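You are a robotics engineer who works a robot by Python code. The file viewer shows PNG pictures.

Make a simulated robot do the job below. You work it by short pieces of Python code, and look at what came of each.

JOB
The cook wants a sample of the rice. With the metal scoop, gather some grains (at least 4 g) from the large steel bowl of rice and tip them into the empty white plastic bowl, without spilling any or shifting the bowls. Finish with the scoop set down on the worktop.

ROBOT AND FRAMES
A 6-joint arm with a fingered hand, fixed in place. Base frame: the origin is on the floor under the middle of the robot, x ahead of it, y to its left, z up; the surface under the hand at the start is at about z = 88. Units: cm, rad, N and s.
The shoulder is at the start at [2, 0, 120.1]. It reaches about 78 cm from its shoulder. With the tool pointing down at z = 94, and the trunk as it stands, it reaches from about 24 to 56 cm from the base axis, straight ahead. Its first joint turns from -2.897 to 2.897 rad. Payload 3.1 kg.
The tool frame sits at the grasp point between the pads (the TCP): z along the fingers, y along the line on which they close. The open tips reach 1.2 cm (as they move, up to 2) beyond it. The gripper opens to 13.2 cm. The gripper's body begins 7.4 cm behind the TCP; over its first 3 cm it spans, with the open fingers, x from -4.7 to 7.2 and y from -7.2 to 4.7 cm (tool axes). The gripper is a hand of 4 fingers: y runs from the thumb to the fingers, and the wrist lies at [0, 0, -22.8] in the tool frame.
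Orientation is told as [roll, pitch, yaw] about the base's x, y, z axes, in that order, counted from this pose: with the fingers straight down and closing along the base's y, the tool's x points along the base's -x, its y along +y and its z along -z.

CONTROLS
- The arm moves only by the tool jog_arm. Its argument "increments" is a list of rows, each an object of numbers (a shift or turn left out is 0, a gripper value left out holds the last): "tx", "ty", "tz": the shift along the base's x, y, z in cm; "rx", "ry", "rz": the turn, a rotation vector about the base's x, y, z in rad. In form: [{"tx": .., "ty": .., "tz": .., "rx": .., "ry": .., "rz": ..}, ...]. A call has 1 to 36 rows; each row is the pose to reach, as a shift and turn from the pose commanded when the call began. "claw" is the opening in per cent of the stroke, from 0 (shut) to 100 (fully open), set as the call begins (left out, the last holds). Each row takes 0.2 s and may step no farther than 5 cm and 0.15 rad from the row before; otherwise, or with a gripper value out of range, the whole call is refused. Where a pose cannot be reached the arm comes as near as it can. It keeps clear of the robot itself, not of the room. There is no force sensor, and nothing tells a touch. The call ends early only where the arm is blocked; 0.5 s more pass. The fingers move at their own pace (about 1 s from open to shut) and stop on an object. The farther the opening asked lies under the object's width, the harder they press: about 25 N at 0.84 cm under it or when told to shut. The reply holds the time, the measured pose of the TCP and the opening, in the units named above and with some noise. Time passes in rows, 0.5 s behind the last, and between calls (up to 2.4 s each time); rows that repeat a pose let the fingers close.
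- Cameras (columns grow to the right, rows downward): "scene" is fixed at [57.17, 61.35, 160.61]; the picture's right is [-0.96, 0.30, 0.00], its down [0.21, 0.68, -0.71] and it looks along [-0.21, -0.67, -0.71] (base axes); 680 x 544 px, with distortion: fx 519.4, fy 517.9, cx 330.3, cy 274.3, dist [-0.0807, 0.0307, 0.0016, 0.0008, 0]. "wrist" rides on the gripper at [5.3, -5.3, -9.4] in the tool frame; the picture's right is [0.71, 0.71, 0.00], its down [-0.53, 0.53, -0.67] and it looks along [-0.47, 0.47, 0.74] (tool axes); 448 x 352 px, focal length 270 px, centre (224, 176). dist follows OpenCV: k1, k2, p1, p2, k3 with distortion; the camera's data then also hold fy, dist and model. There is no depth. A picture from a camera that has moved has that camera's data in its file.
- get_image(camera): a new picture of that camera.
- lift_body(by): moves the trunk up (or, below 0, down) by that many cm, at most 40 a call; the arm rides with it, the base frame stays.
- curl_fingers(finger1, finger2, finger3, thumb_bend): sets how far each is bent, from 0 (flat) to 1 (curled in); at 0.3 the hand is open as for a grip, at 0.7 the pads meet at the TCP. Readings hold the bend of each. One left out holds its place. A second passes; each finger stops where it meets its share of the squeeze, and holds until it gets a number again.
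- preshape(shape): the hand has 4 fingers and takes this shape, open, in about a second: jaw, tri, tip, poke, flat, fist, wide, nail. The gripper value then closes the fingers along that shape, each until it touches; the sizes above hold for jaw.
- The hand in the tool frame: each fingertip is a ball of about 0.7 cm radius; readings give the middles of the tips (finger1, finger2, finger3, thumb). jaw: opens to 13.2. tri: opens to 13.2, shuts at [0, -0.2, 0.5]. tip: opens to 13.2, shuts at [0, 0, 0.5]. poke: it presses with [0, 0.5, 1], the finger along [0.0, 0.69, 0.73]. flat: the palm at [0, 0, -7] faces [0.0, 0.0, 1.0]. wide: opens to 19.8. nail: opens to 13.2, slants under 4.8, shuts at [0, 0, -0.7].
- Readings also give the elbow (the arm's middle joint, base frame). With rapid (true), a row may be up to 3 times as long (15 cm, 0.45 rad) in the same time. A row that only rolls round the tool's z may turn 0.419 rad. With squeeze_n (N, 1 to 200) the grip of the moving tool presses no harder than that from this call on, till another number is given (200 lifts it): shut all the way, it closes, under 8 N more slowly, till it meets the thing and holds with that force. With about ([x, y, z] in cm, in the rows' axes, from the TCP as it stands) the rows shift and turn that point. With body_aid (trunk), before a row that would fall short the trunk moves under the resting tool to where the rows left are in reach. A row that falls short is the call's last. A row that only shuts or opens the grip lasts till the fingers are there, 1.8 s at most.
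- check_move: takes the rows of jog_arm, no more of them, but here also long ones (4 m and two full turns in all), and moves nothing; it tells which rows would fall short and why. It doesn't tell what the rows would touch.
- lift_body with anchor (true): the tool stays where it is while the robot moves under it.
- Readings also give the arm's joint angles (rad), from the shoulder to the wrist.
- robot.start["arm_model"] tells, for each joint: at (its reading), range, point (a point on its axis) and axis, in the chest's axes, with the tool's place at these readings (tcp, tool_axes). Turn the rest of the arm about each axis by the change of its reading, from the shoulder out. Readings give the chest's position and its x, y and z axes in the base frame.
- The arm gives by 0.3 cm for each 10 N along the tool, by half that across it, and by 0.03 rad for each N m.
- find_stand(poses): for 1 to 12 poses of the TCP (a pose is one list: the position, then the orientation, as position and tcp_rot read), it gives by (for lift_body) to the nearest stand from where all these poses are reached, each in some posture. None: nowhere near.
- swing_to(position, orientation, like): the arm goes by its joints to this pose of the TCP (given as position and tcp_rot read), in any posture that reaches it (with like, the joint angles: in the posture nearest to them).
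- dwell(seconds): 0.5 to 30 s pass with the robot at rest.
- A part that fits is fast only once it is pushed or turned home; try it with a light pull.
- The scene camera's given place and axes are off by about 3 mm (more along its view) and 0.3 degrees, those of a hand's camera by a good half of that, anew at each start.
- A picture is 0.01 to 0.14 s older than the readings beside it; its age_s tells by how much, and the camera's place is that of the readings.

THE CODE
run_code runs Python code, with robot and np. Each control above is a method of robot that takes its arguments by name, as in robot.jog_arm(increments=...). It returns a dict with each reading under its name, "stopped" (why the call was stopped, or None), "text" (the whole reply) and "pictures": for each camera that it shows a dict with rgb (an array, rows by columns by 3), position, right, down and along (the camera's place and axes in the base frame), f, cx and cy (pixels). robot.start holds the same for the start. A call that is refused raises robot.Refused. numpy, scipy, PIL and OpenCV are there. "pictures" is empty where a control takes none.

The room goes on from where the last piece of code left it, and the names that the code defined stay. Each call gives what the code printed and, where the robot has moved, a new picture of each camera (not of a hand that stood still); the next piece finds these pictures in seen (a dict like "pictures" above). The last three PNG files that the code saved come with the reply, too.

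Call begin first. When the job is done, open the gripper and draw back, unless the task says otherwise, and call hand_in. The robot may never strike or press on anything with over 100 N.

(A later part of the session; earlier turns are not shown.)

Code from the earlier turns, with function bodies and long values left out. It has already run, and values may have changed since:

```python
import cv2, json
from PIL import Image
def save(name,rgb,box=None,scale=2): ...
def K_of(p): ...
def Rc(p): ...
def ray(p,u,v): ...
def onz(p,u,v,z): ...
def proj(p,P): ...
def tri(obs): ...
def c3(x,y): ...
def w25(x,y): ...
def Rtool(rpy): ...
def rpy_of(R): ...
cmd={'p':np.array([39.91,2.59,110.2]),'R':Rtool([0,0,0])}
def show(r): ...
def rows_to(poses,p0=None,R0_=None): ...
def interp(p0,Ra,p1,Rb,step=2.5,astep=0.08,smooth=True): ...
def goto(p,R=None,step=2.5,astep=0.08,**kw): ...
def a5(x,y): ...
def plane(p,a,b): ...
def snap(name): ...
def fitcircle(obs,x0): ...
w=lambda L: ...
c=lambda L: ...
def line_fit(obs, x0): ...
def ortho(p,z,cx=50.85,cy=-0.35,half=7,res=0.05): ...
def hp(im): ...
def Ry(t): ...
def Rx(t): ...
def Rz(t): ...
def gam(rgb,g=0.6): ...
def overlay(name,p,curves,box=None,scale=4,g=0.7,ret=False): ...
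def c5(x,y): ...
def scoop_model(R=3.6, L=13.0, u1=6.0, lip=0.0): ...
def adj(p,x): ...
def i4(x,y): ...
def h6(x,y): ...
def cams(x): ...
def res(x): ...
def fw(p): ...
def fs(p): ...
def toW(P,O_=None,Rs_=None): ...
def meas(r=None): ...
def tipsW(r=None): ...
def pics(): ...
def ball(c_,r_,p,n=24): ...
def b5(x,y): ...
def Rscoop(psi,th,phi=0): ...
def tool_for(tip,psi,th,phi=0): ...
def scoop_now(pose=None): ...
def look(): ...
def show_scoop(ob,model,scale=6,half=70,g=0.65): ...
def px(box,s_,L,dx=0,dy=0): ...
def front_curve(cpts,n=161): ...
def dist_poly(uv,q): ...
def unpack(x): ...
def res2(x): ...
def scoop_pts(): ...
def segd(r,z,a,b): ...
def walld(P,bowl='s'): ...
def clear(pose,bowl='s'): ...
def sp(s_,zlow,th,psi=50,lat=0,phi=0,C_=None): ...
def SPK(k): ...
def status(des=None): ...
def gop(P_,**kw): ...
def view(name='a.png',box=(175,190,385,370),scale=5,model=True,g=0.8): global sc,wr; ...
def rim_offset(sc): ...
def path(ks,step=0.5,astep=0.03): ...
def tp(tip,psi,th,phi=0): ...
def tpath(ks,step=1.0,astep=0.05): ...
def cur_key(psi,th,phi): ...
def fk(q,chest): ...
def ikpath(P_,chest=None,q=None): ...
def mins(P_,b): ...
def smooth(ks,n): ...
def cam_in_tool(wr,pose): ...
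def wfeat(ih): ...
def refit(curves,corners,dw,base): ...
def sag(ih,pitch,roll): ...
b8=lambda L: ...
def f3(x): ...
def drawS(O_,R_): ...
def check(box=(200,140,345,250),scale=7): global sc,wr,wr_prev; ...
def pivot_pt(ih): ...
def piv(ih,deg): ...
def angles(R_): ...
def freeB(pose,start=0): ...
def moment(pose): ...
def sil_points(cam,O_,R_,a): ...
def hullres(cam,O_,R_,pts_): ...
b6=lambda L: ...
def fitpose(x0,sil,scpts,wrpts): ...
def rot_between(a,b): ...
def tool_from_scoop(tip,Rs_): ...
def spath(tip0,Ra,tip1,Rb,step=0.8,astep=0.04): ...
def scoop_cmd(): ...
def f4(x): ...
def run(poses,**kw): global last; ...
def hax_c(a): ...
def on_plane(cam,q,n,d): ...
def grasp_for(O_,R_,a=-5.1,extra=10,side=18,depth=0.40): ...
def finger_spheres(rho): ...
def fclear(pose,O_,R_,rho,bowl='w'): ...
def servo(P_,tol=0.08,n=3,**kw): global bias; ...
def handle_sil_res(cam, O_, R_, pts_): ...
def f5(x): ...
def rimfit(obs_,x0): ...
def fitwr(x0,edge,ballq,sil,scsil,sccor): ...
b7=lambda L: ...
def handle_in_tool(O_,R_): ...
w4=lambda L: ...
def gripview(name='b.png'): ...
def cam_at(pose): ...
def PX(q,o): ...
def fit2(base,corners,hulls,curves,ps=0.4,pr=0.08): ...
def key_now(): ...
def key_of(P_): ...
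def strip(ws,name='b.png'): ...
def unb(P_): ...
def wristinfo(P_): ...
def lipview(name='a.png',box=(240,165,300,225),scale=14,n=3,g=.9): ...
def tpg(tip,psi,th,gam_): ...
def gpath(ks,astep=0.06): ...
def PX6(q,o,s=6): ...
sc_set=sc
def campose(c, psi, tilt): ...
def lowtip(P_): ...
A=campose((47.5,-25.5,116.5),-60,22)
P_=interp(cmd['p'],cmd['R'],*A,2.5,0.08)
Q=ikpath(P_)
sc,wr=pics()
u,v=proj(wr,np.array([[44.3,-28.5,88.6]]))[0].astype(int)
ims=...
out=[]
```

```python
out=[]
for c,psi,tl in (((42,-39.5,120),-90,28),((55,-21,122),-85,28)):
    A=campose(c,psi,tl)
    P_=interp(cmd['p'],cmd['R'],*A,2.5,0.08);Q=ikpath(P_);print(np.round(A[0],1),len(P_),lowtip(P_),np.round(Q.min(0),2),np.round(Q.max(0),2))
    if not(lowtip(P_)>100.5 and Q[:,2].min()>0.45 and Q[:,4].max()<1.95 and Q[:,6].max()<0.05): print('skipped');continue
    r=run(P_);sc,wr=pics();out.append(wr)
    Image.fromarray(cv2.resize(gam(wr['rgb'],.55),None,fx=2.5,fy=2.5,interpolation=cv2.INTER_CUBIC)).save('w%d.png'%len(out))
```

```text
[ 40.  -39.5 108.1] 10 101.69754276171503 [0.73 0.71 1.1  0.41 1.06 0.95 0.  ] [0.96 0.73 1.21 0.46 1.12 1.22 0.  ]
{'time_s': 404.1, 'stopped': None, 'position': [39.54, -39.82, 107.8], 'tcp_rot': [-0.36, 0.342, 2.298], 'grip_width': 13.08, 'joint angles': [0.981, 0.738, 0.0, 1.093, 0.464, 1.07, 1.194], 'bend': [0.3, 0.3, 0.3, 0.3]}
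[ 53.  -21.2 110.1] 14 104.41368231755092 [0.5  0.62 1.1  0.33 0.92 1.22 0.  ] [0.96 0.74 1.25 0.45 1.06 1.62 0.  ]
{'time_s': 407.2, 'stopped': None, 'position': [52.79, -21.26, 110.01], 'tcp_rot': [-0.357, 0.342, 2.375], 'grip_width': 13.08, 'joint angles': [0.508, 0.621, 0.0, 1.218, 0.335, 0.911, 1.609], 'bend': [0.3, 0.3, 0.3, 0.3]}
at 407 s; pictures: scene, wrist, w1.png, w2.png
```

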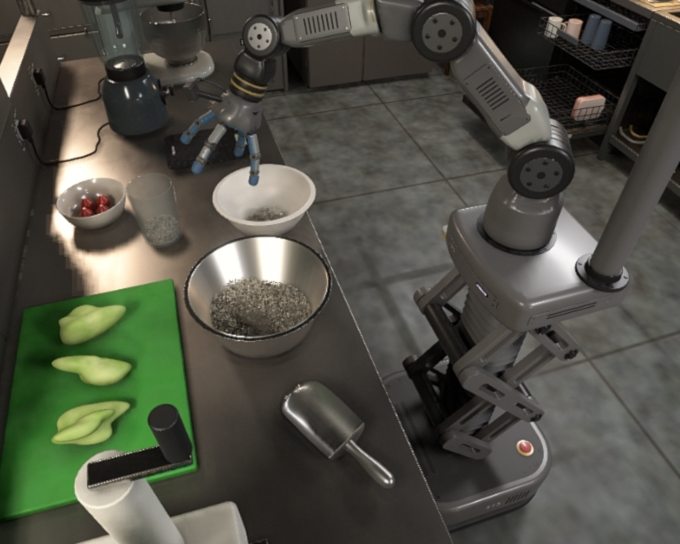

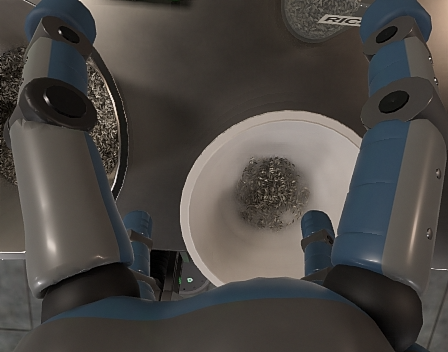

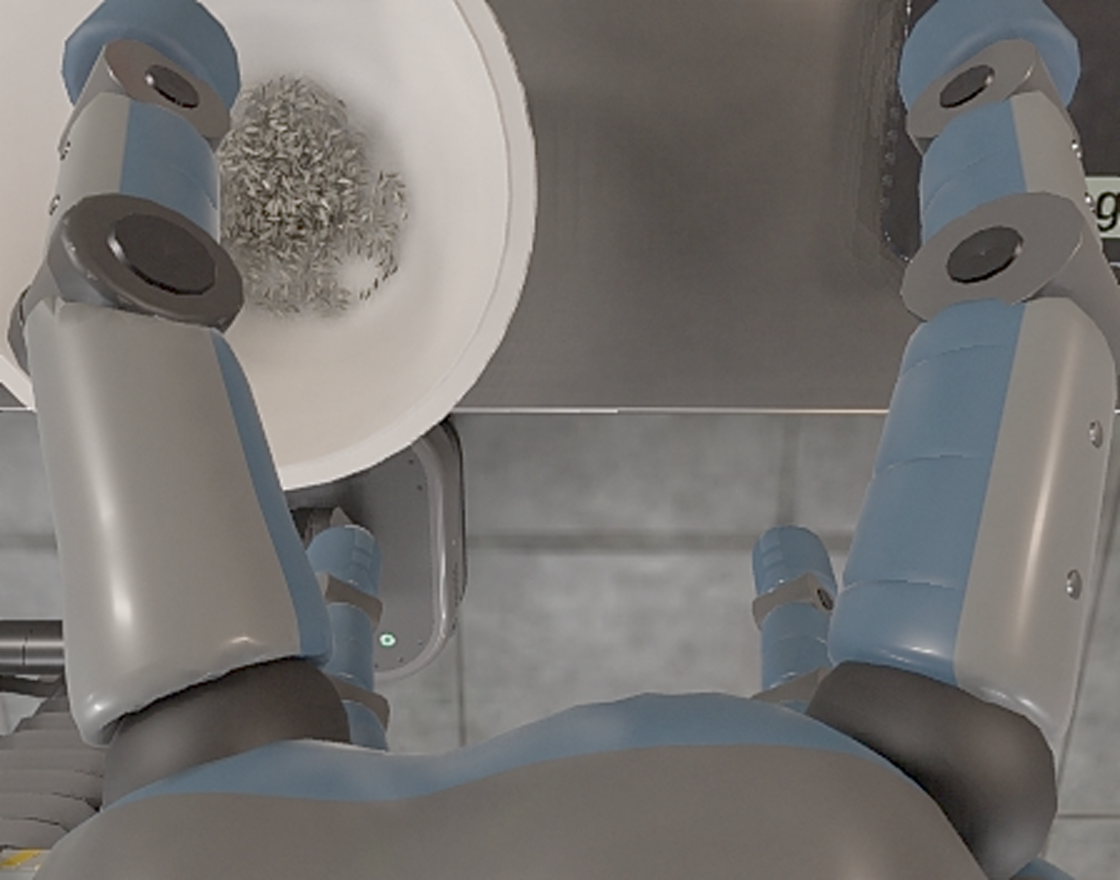

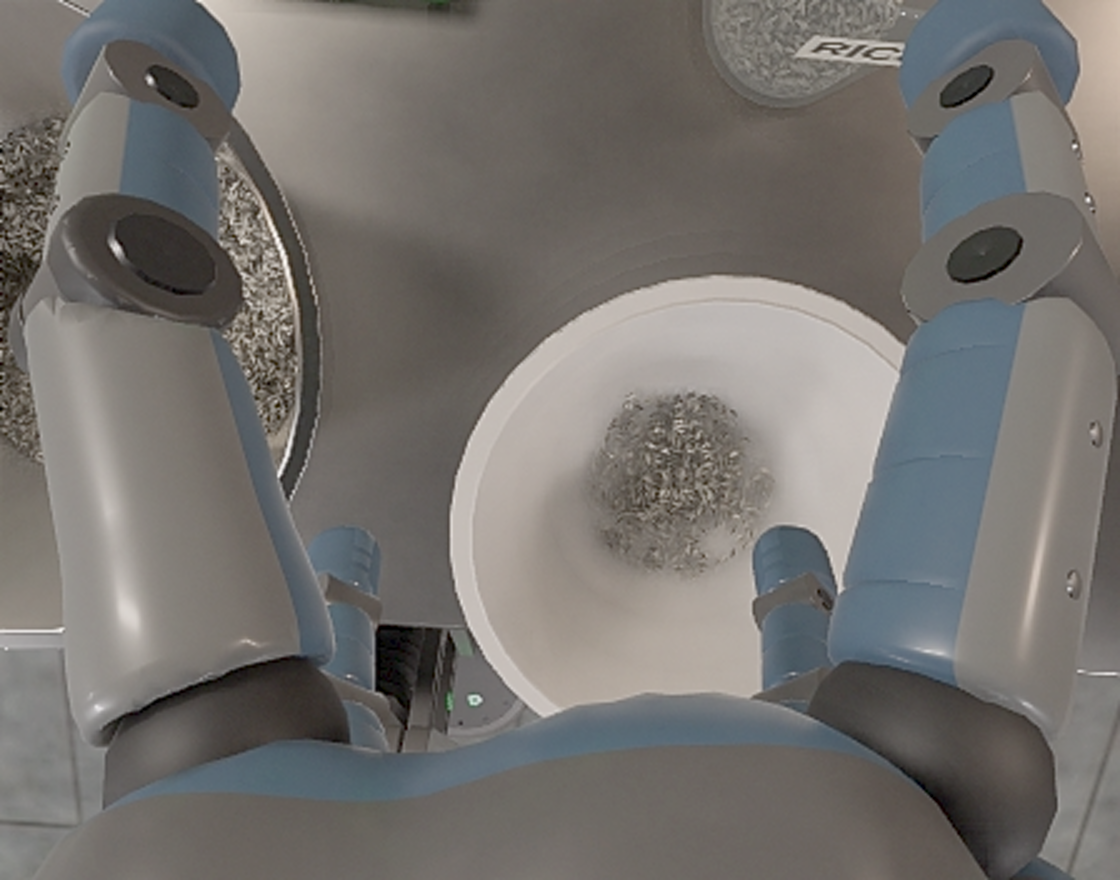

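```python
A=(np.array([32,-2,116.]),Rtool([0,0,-2.6]))
P_=interp(cmd['p'],cmd['R'],*A,2.5,0.08);Q=ikpath(P_);print(len(P_),lowtip(P_),np.round(Q.min(0),2),np.round(Q.max(0),2))
assert lowtip(P_)>103 and Q[:,2].min()>0.45 and Q[:,4].max()<1.95 and Q[:,6].max()<0.05
r=run(P_);last=robot.dwell(seconds=4)
sc,wr=pics();print(rim_offset(sc))
s0=robot.start['pictures']['scene']['rgb']
a=np.concatenate([s0[:, :440],sc['rgb'][:, :440]],1)
Image.fromarray(cv2.resize(gam(a,.8),None,fx=1.8,fy=1.8,interpolation=cv2.INTER_CUBIC)).save('a.png')
d=np.abs(cv2.GaussianBlur(s0.astype(np.float32),(0,0),1)-cv2.GaussianBlur(sc['rgb'].astype(np.float32),(0,0),1)).max(2)
Image.fromarray(cv2.resize(np.clip(d*4,0,255).astype(np.uint8),None,fx=1.6,fy=1.6)).save('b.png')
b=np.concatenate([sc_set['rgb'][365:505,265:415],sc['rgb'][365:505,265:415]],1)
Image.fromarray(cv2.resize(gam(b,.7),None,fx=4,fy=4,interpolation=cv2.INTER_CUBIC)).save('c.png')
```

```text
24 106.41525167613737 [ 0.06 -0.02  1.21 -0.    0.92  0.97  0.  ] [0.5  0.63 1.81 0.33 1.35 1.61 0.  ]
{'time_s': 412.9, 'stopped': None, 'position': [31.82, -2.31, 115.87], 'tcp_rot': [0.0, 0.006, -2.601], 'grip_width': 13.08, 'joint angles': [0.086, -0.03, 0.0, 1.817, 0.007, 1.347, 0.944], 'bend': [0.3, 0.3, 0.3, 0.3]}
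[0.1, 0.06, 0.08, 0.04, 0.04, 0.0, -0.06]
at 417 s; pictures: scene, wrist, a.png, b.png, c.png
```

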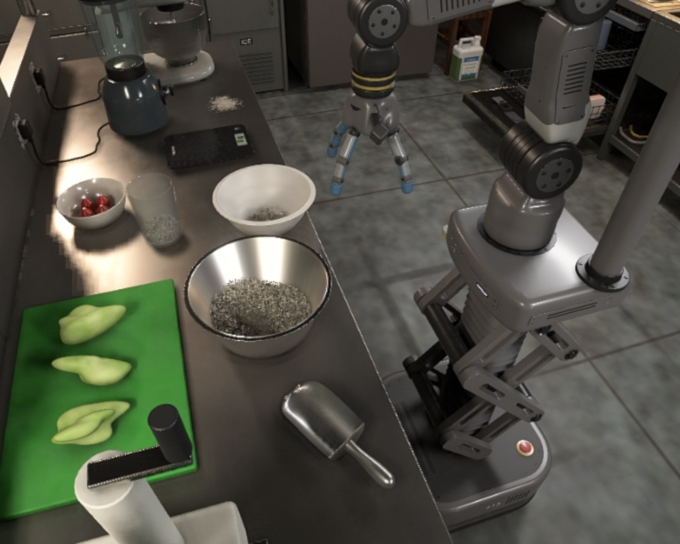

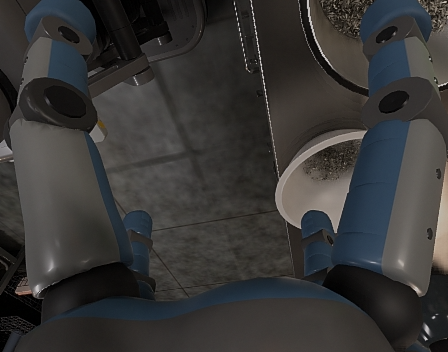

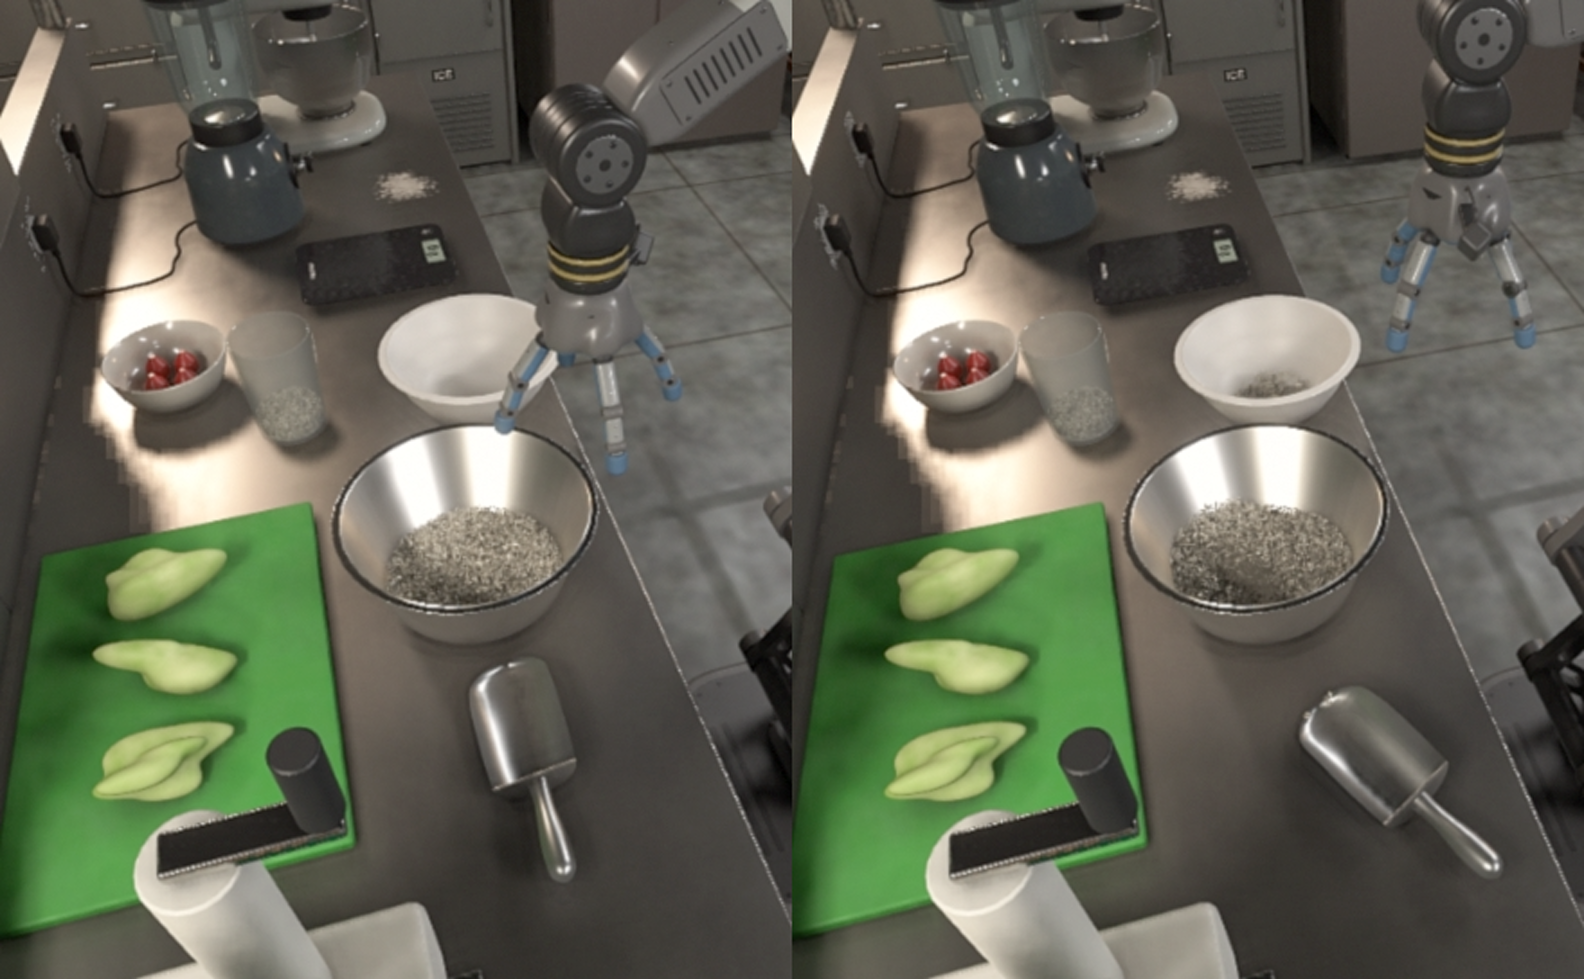

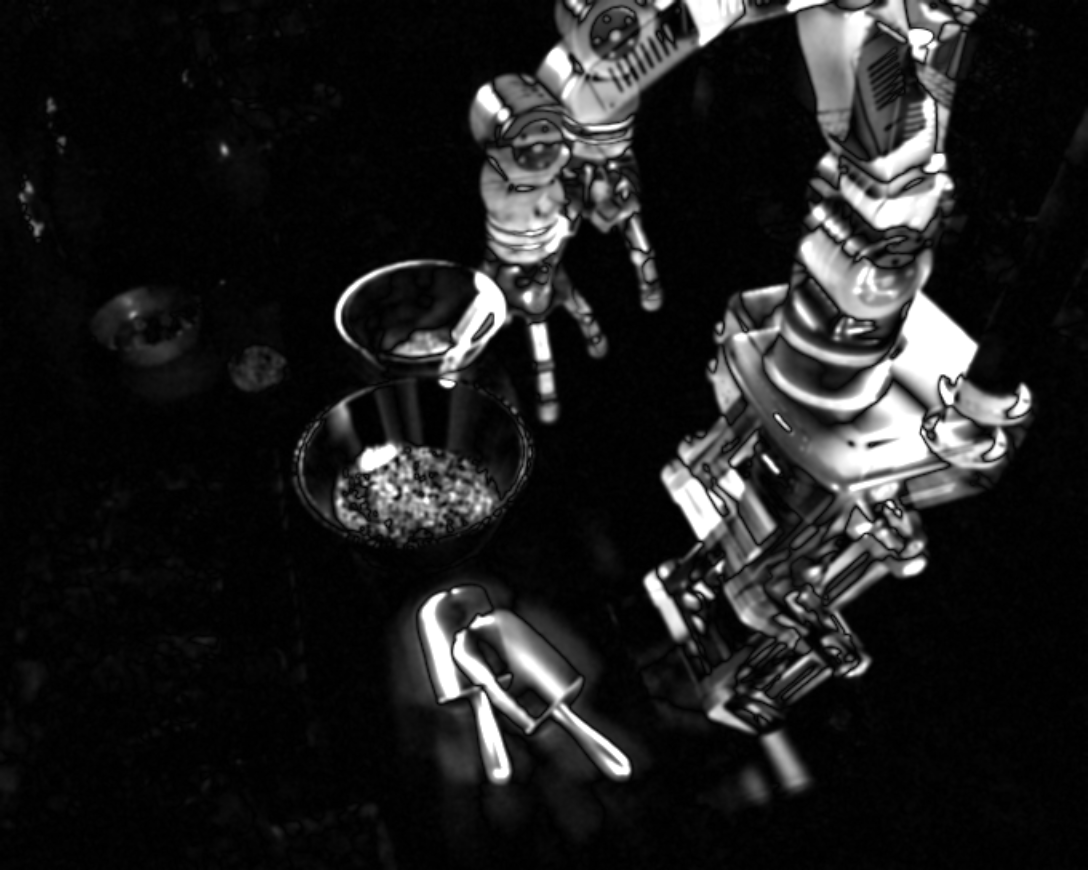

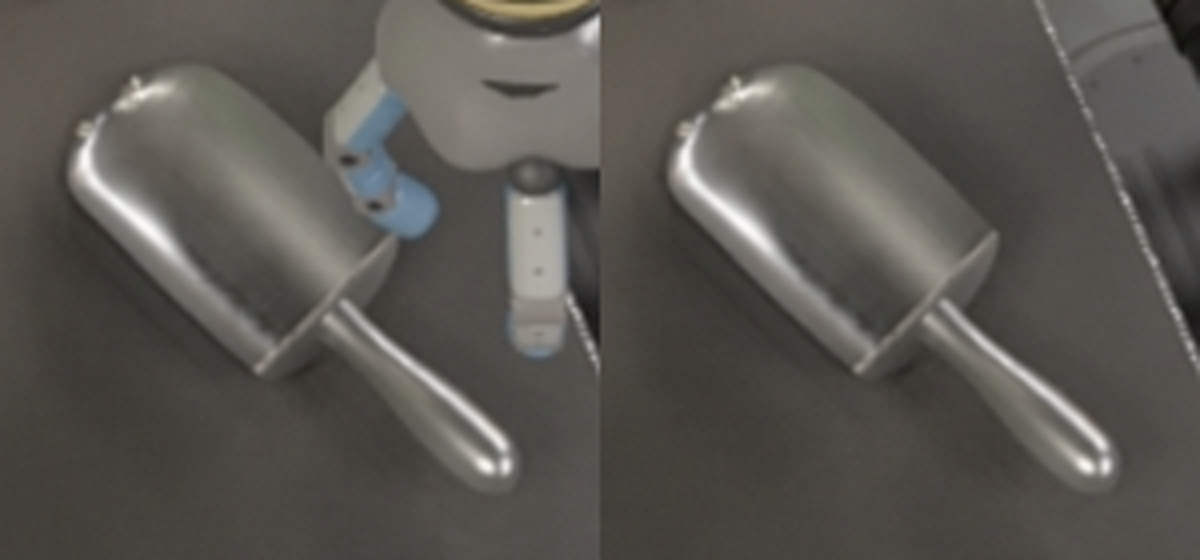

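Request:
hand_in()

```text
Handed in.
```

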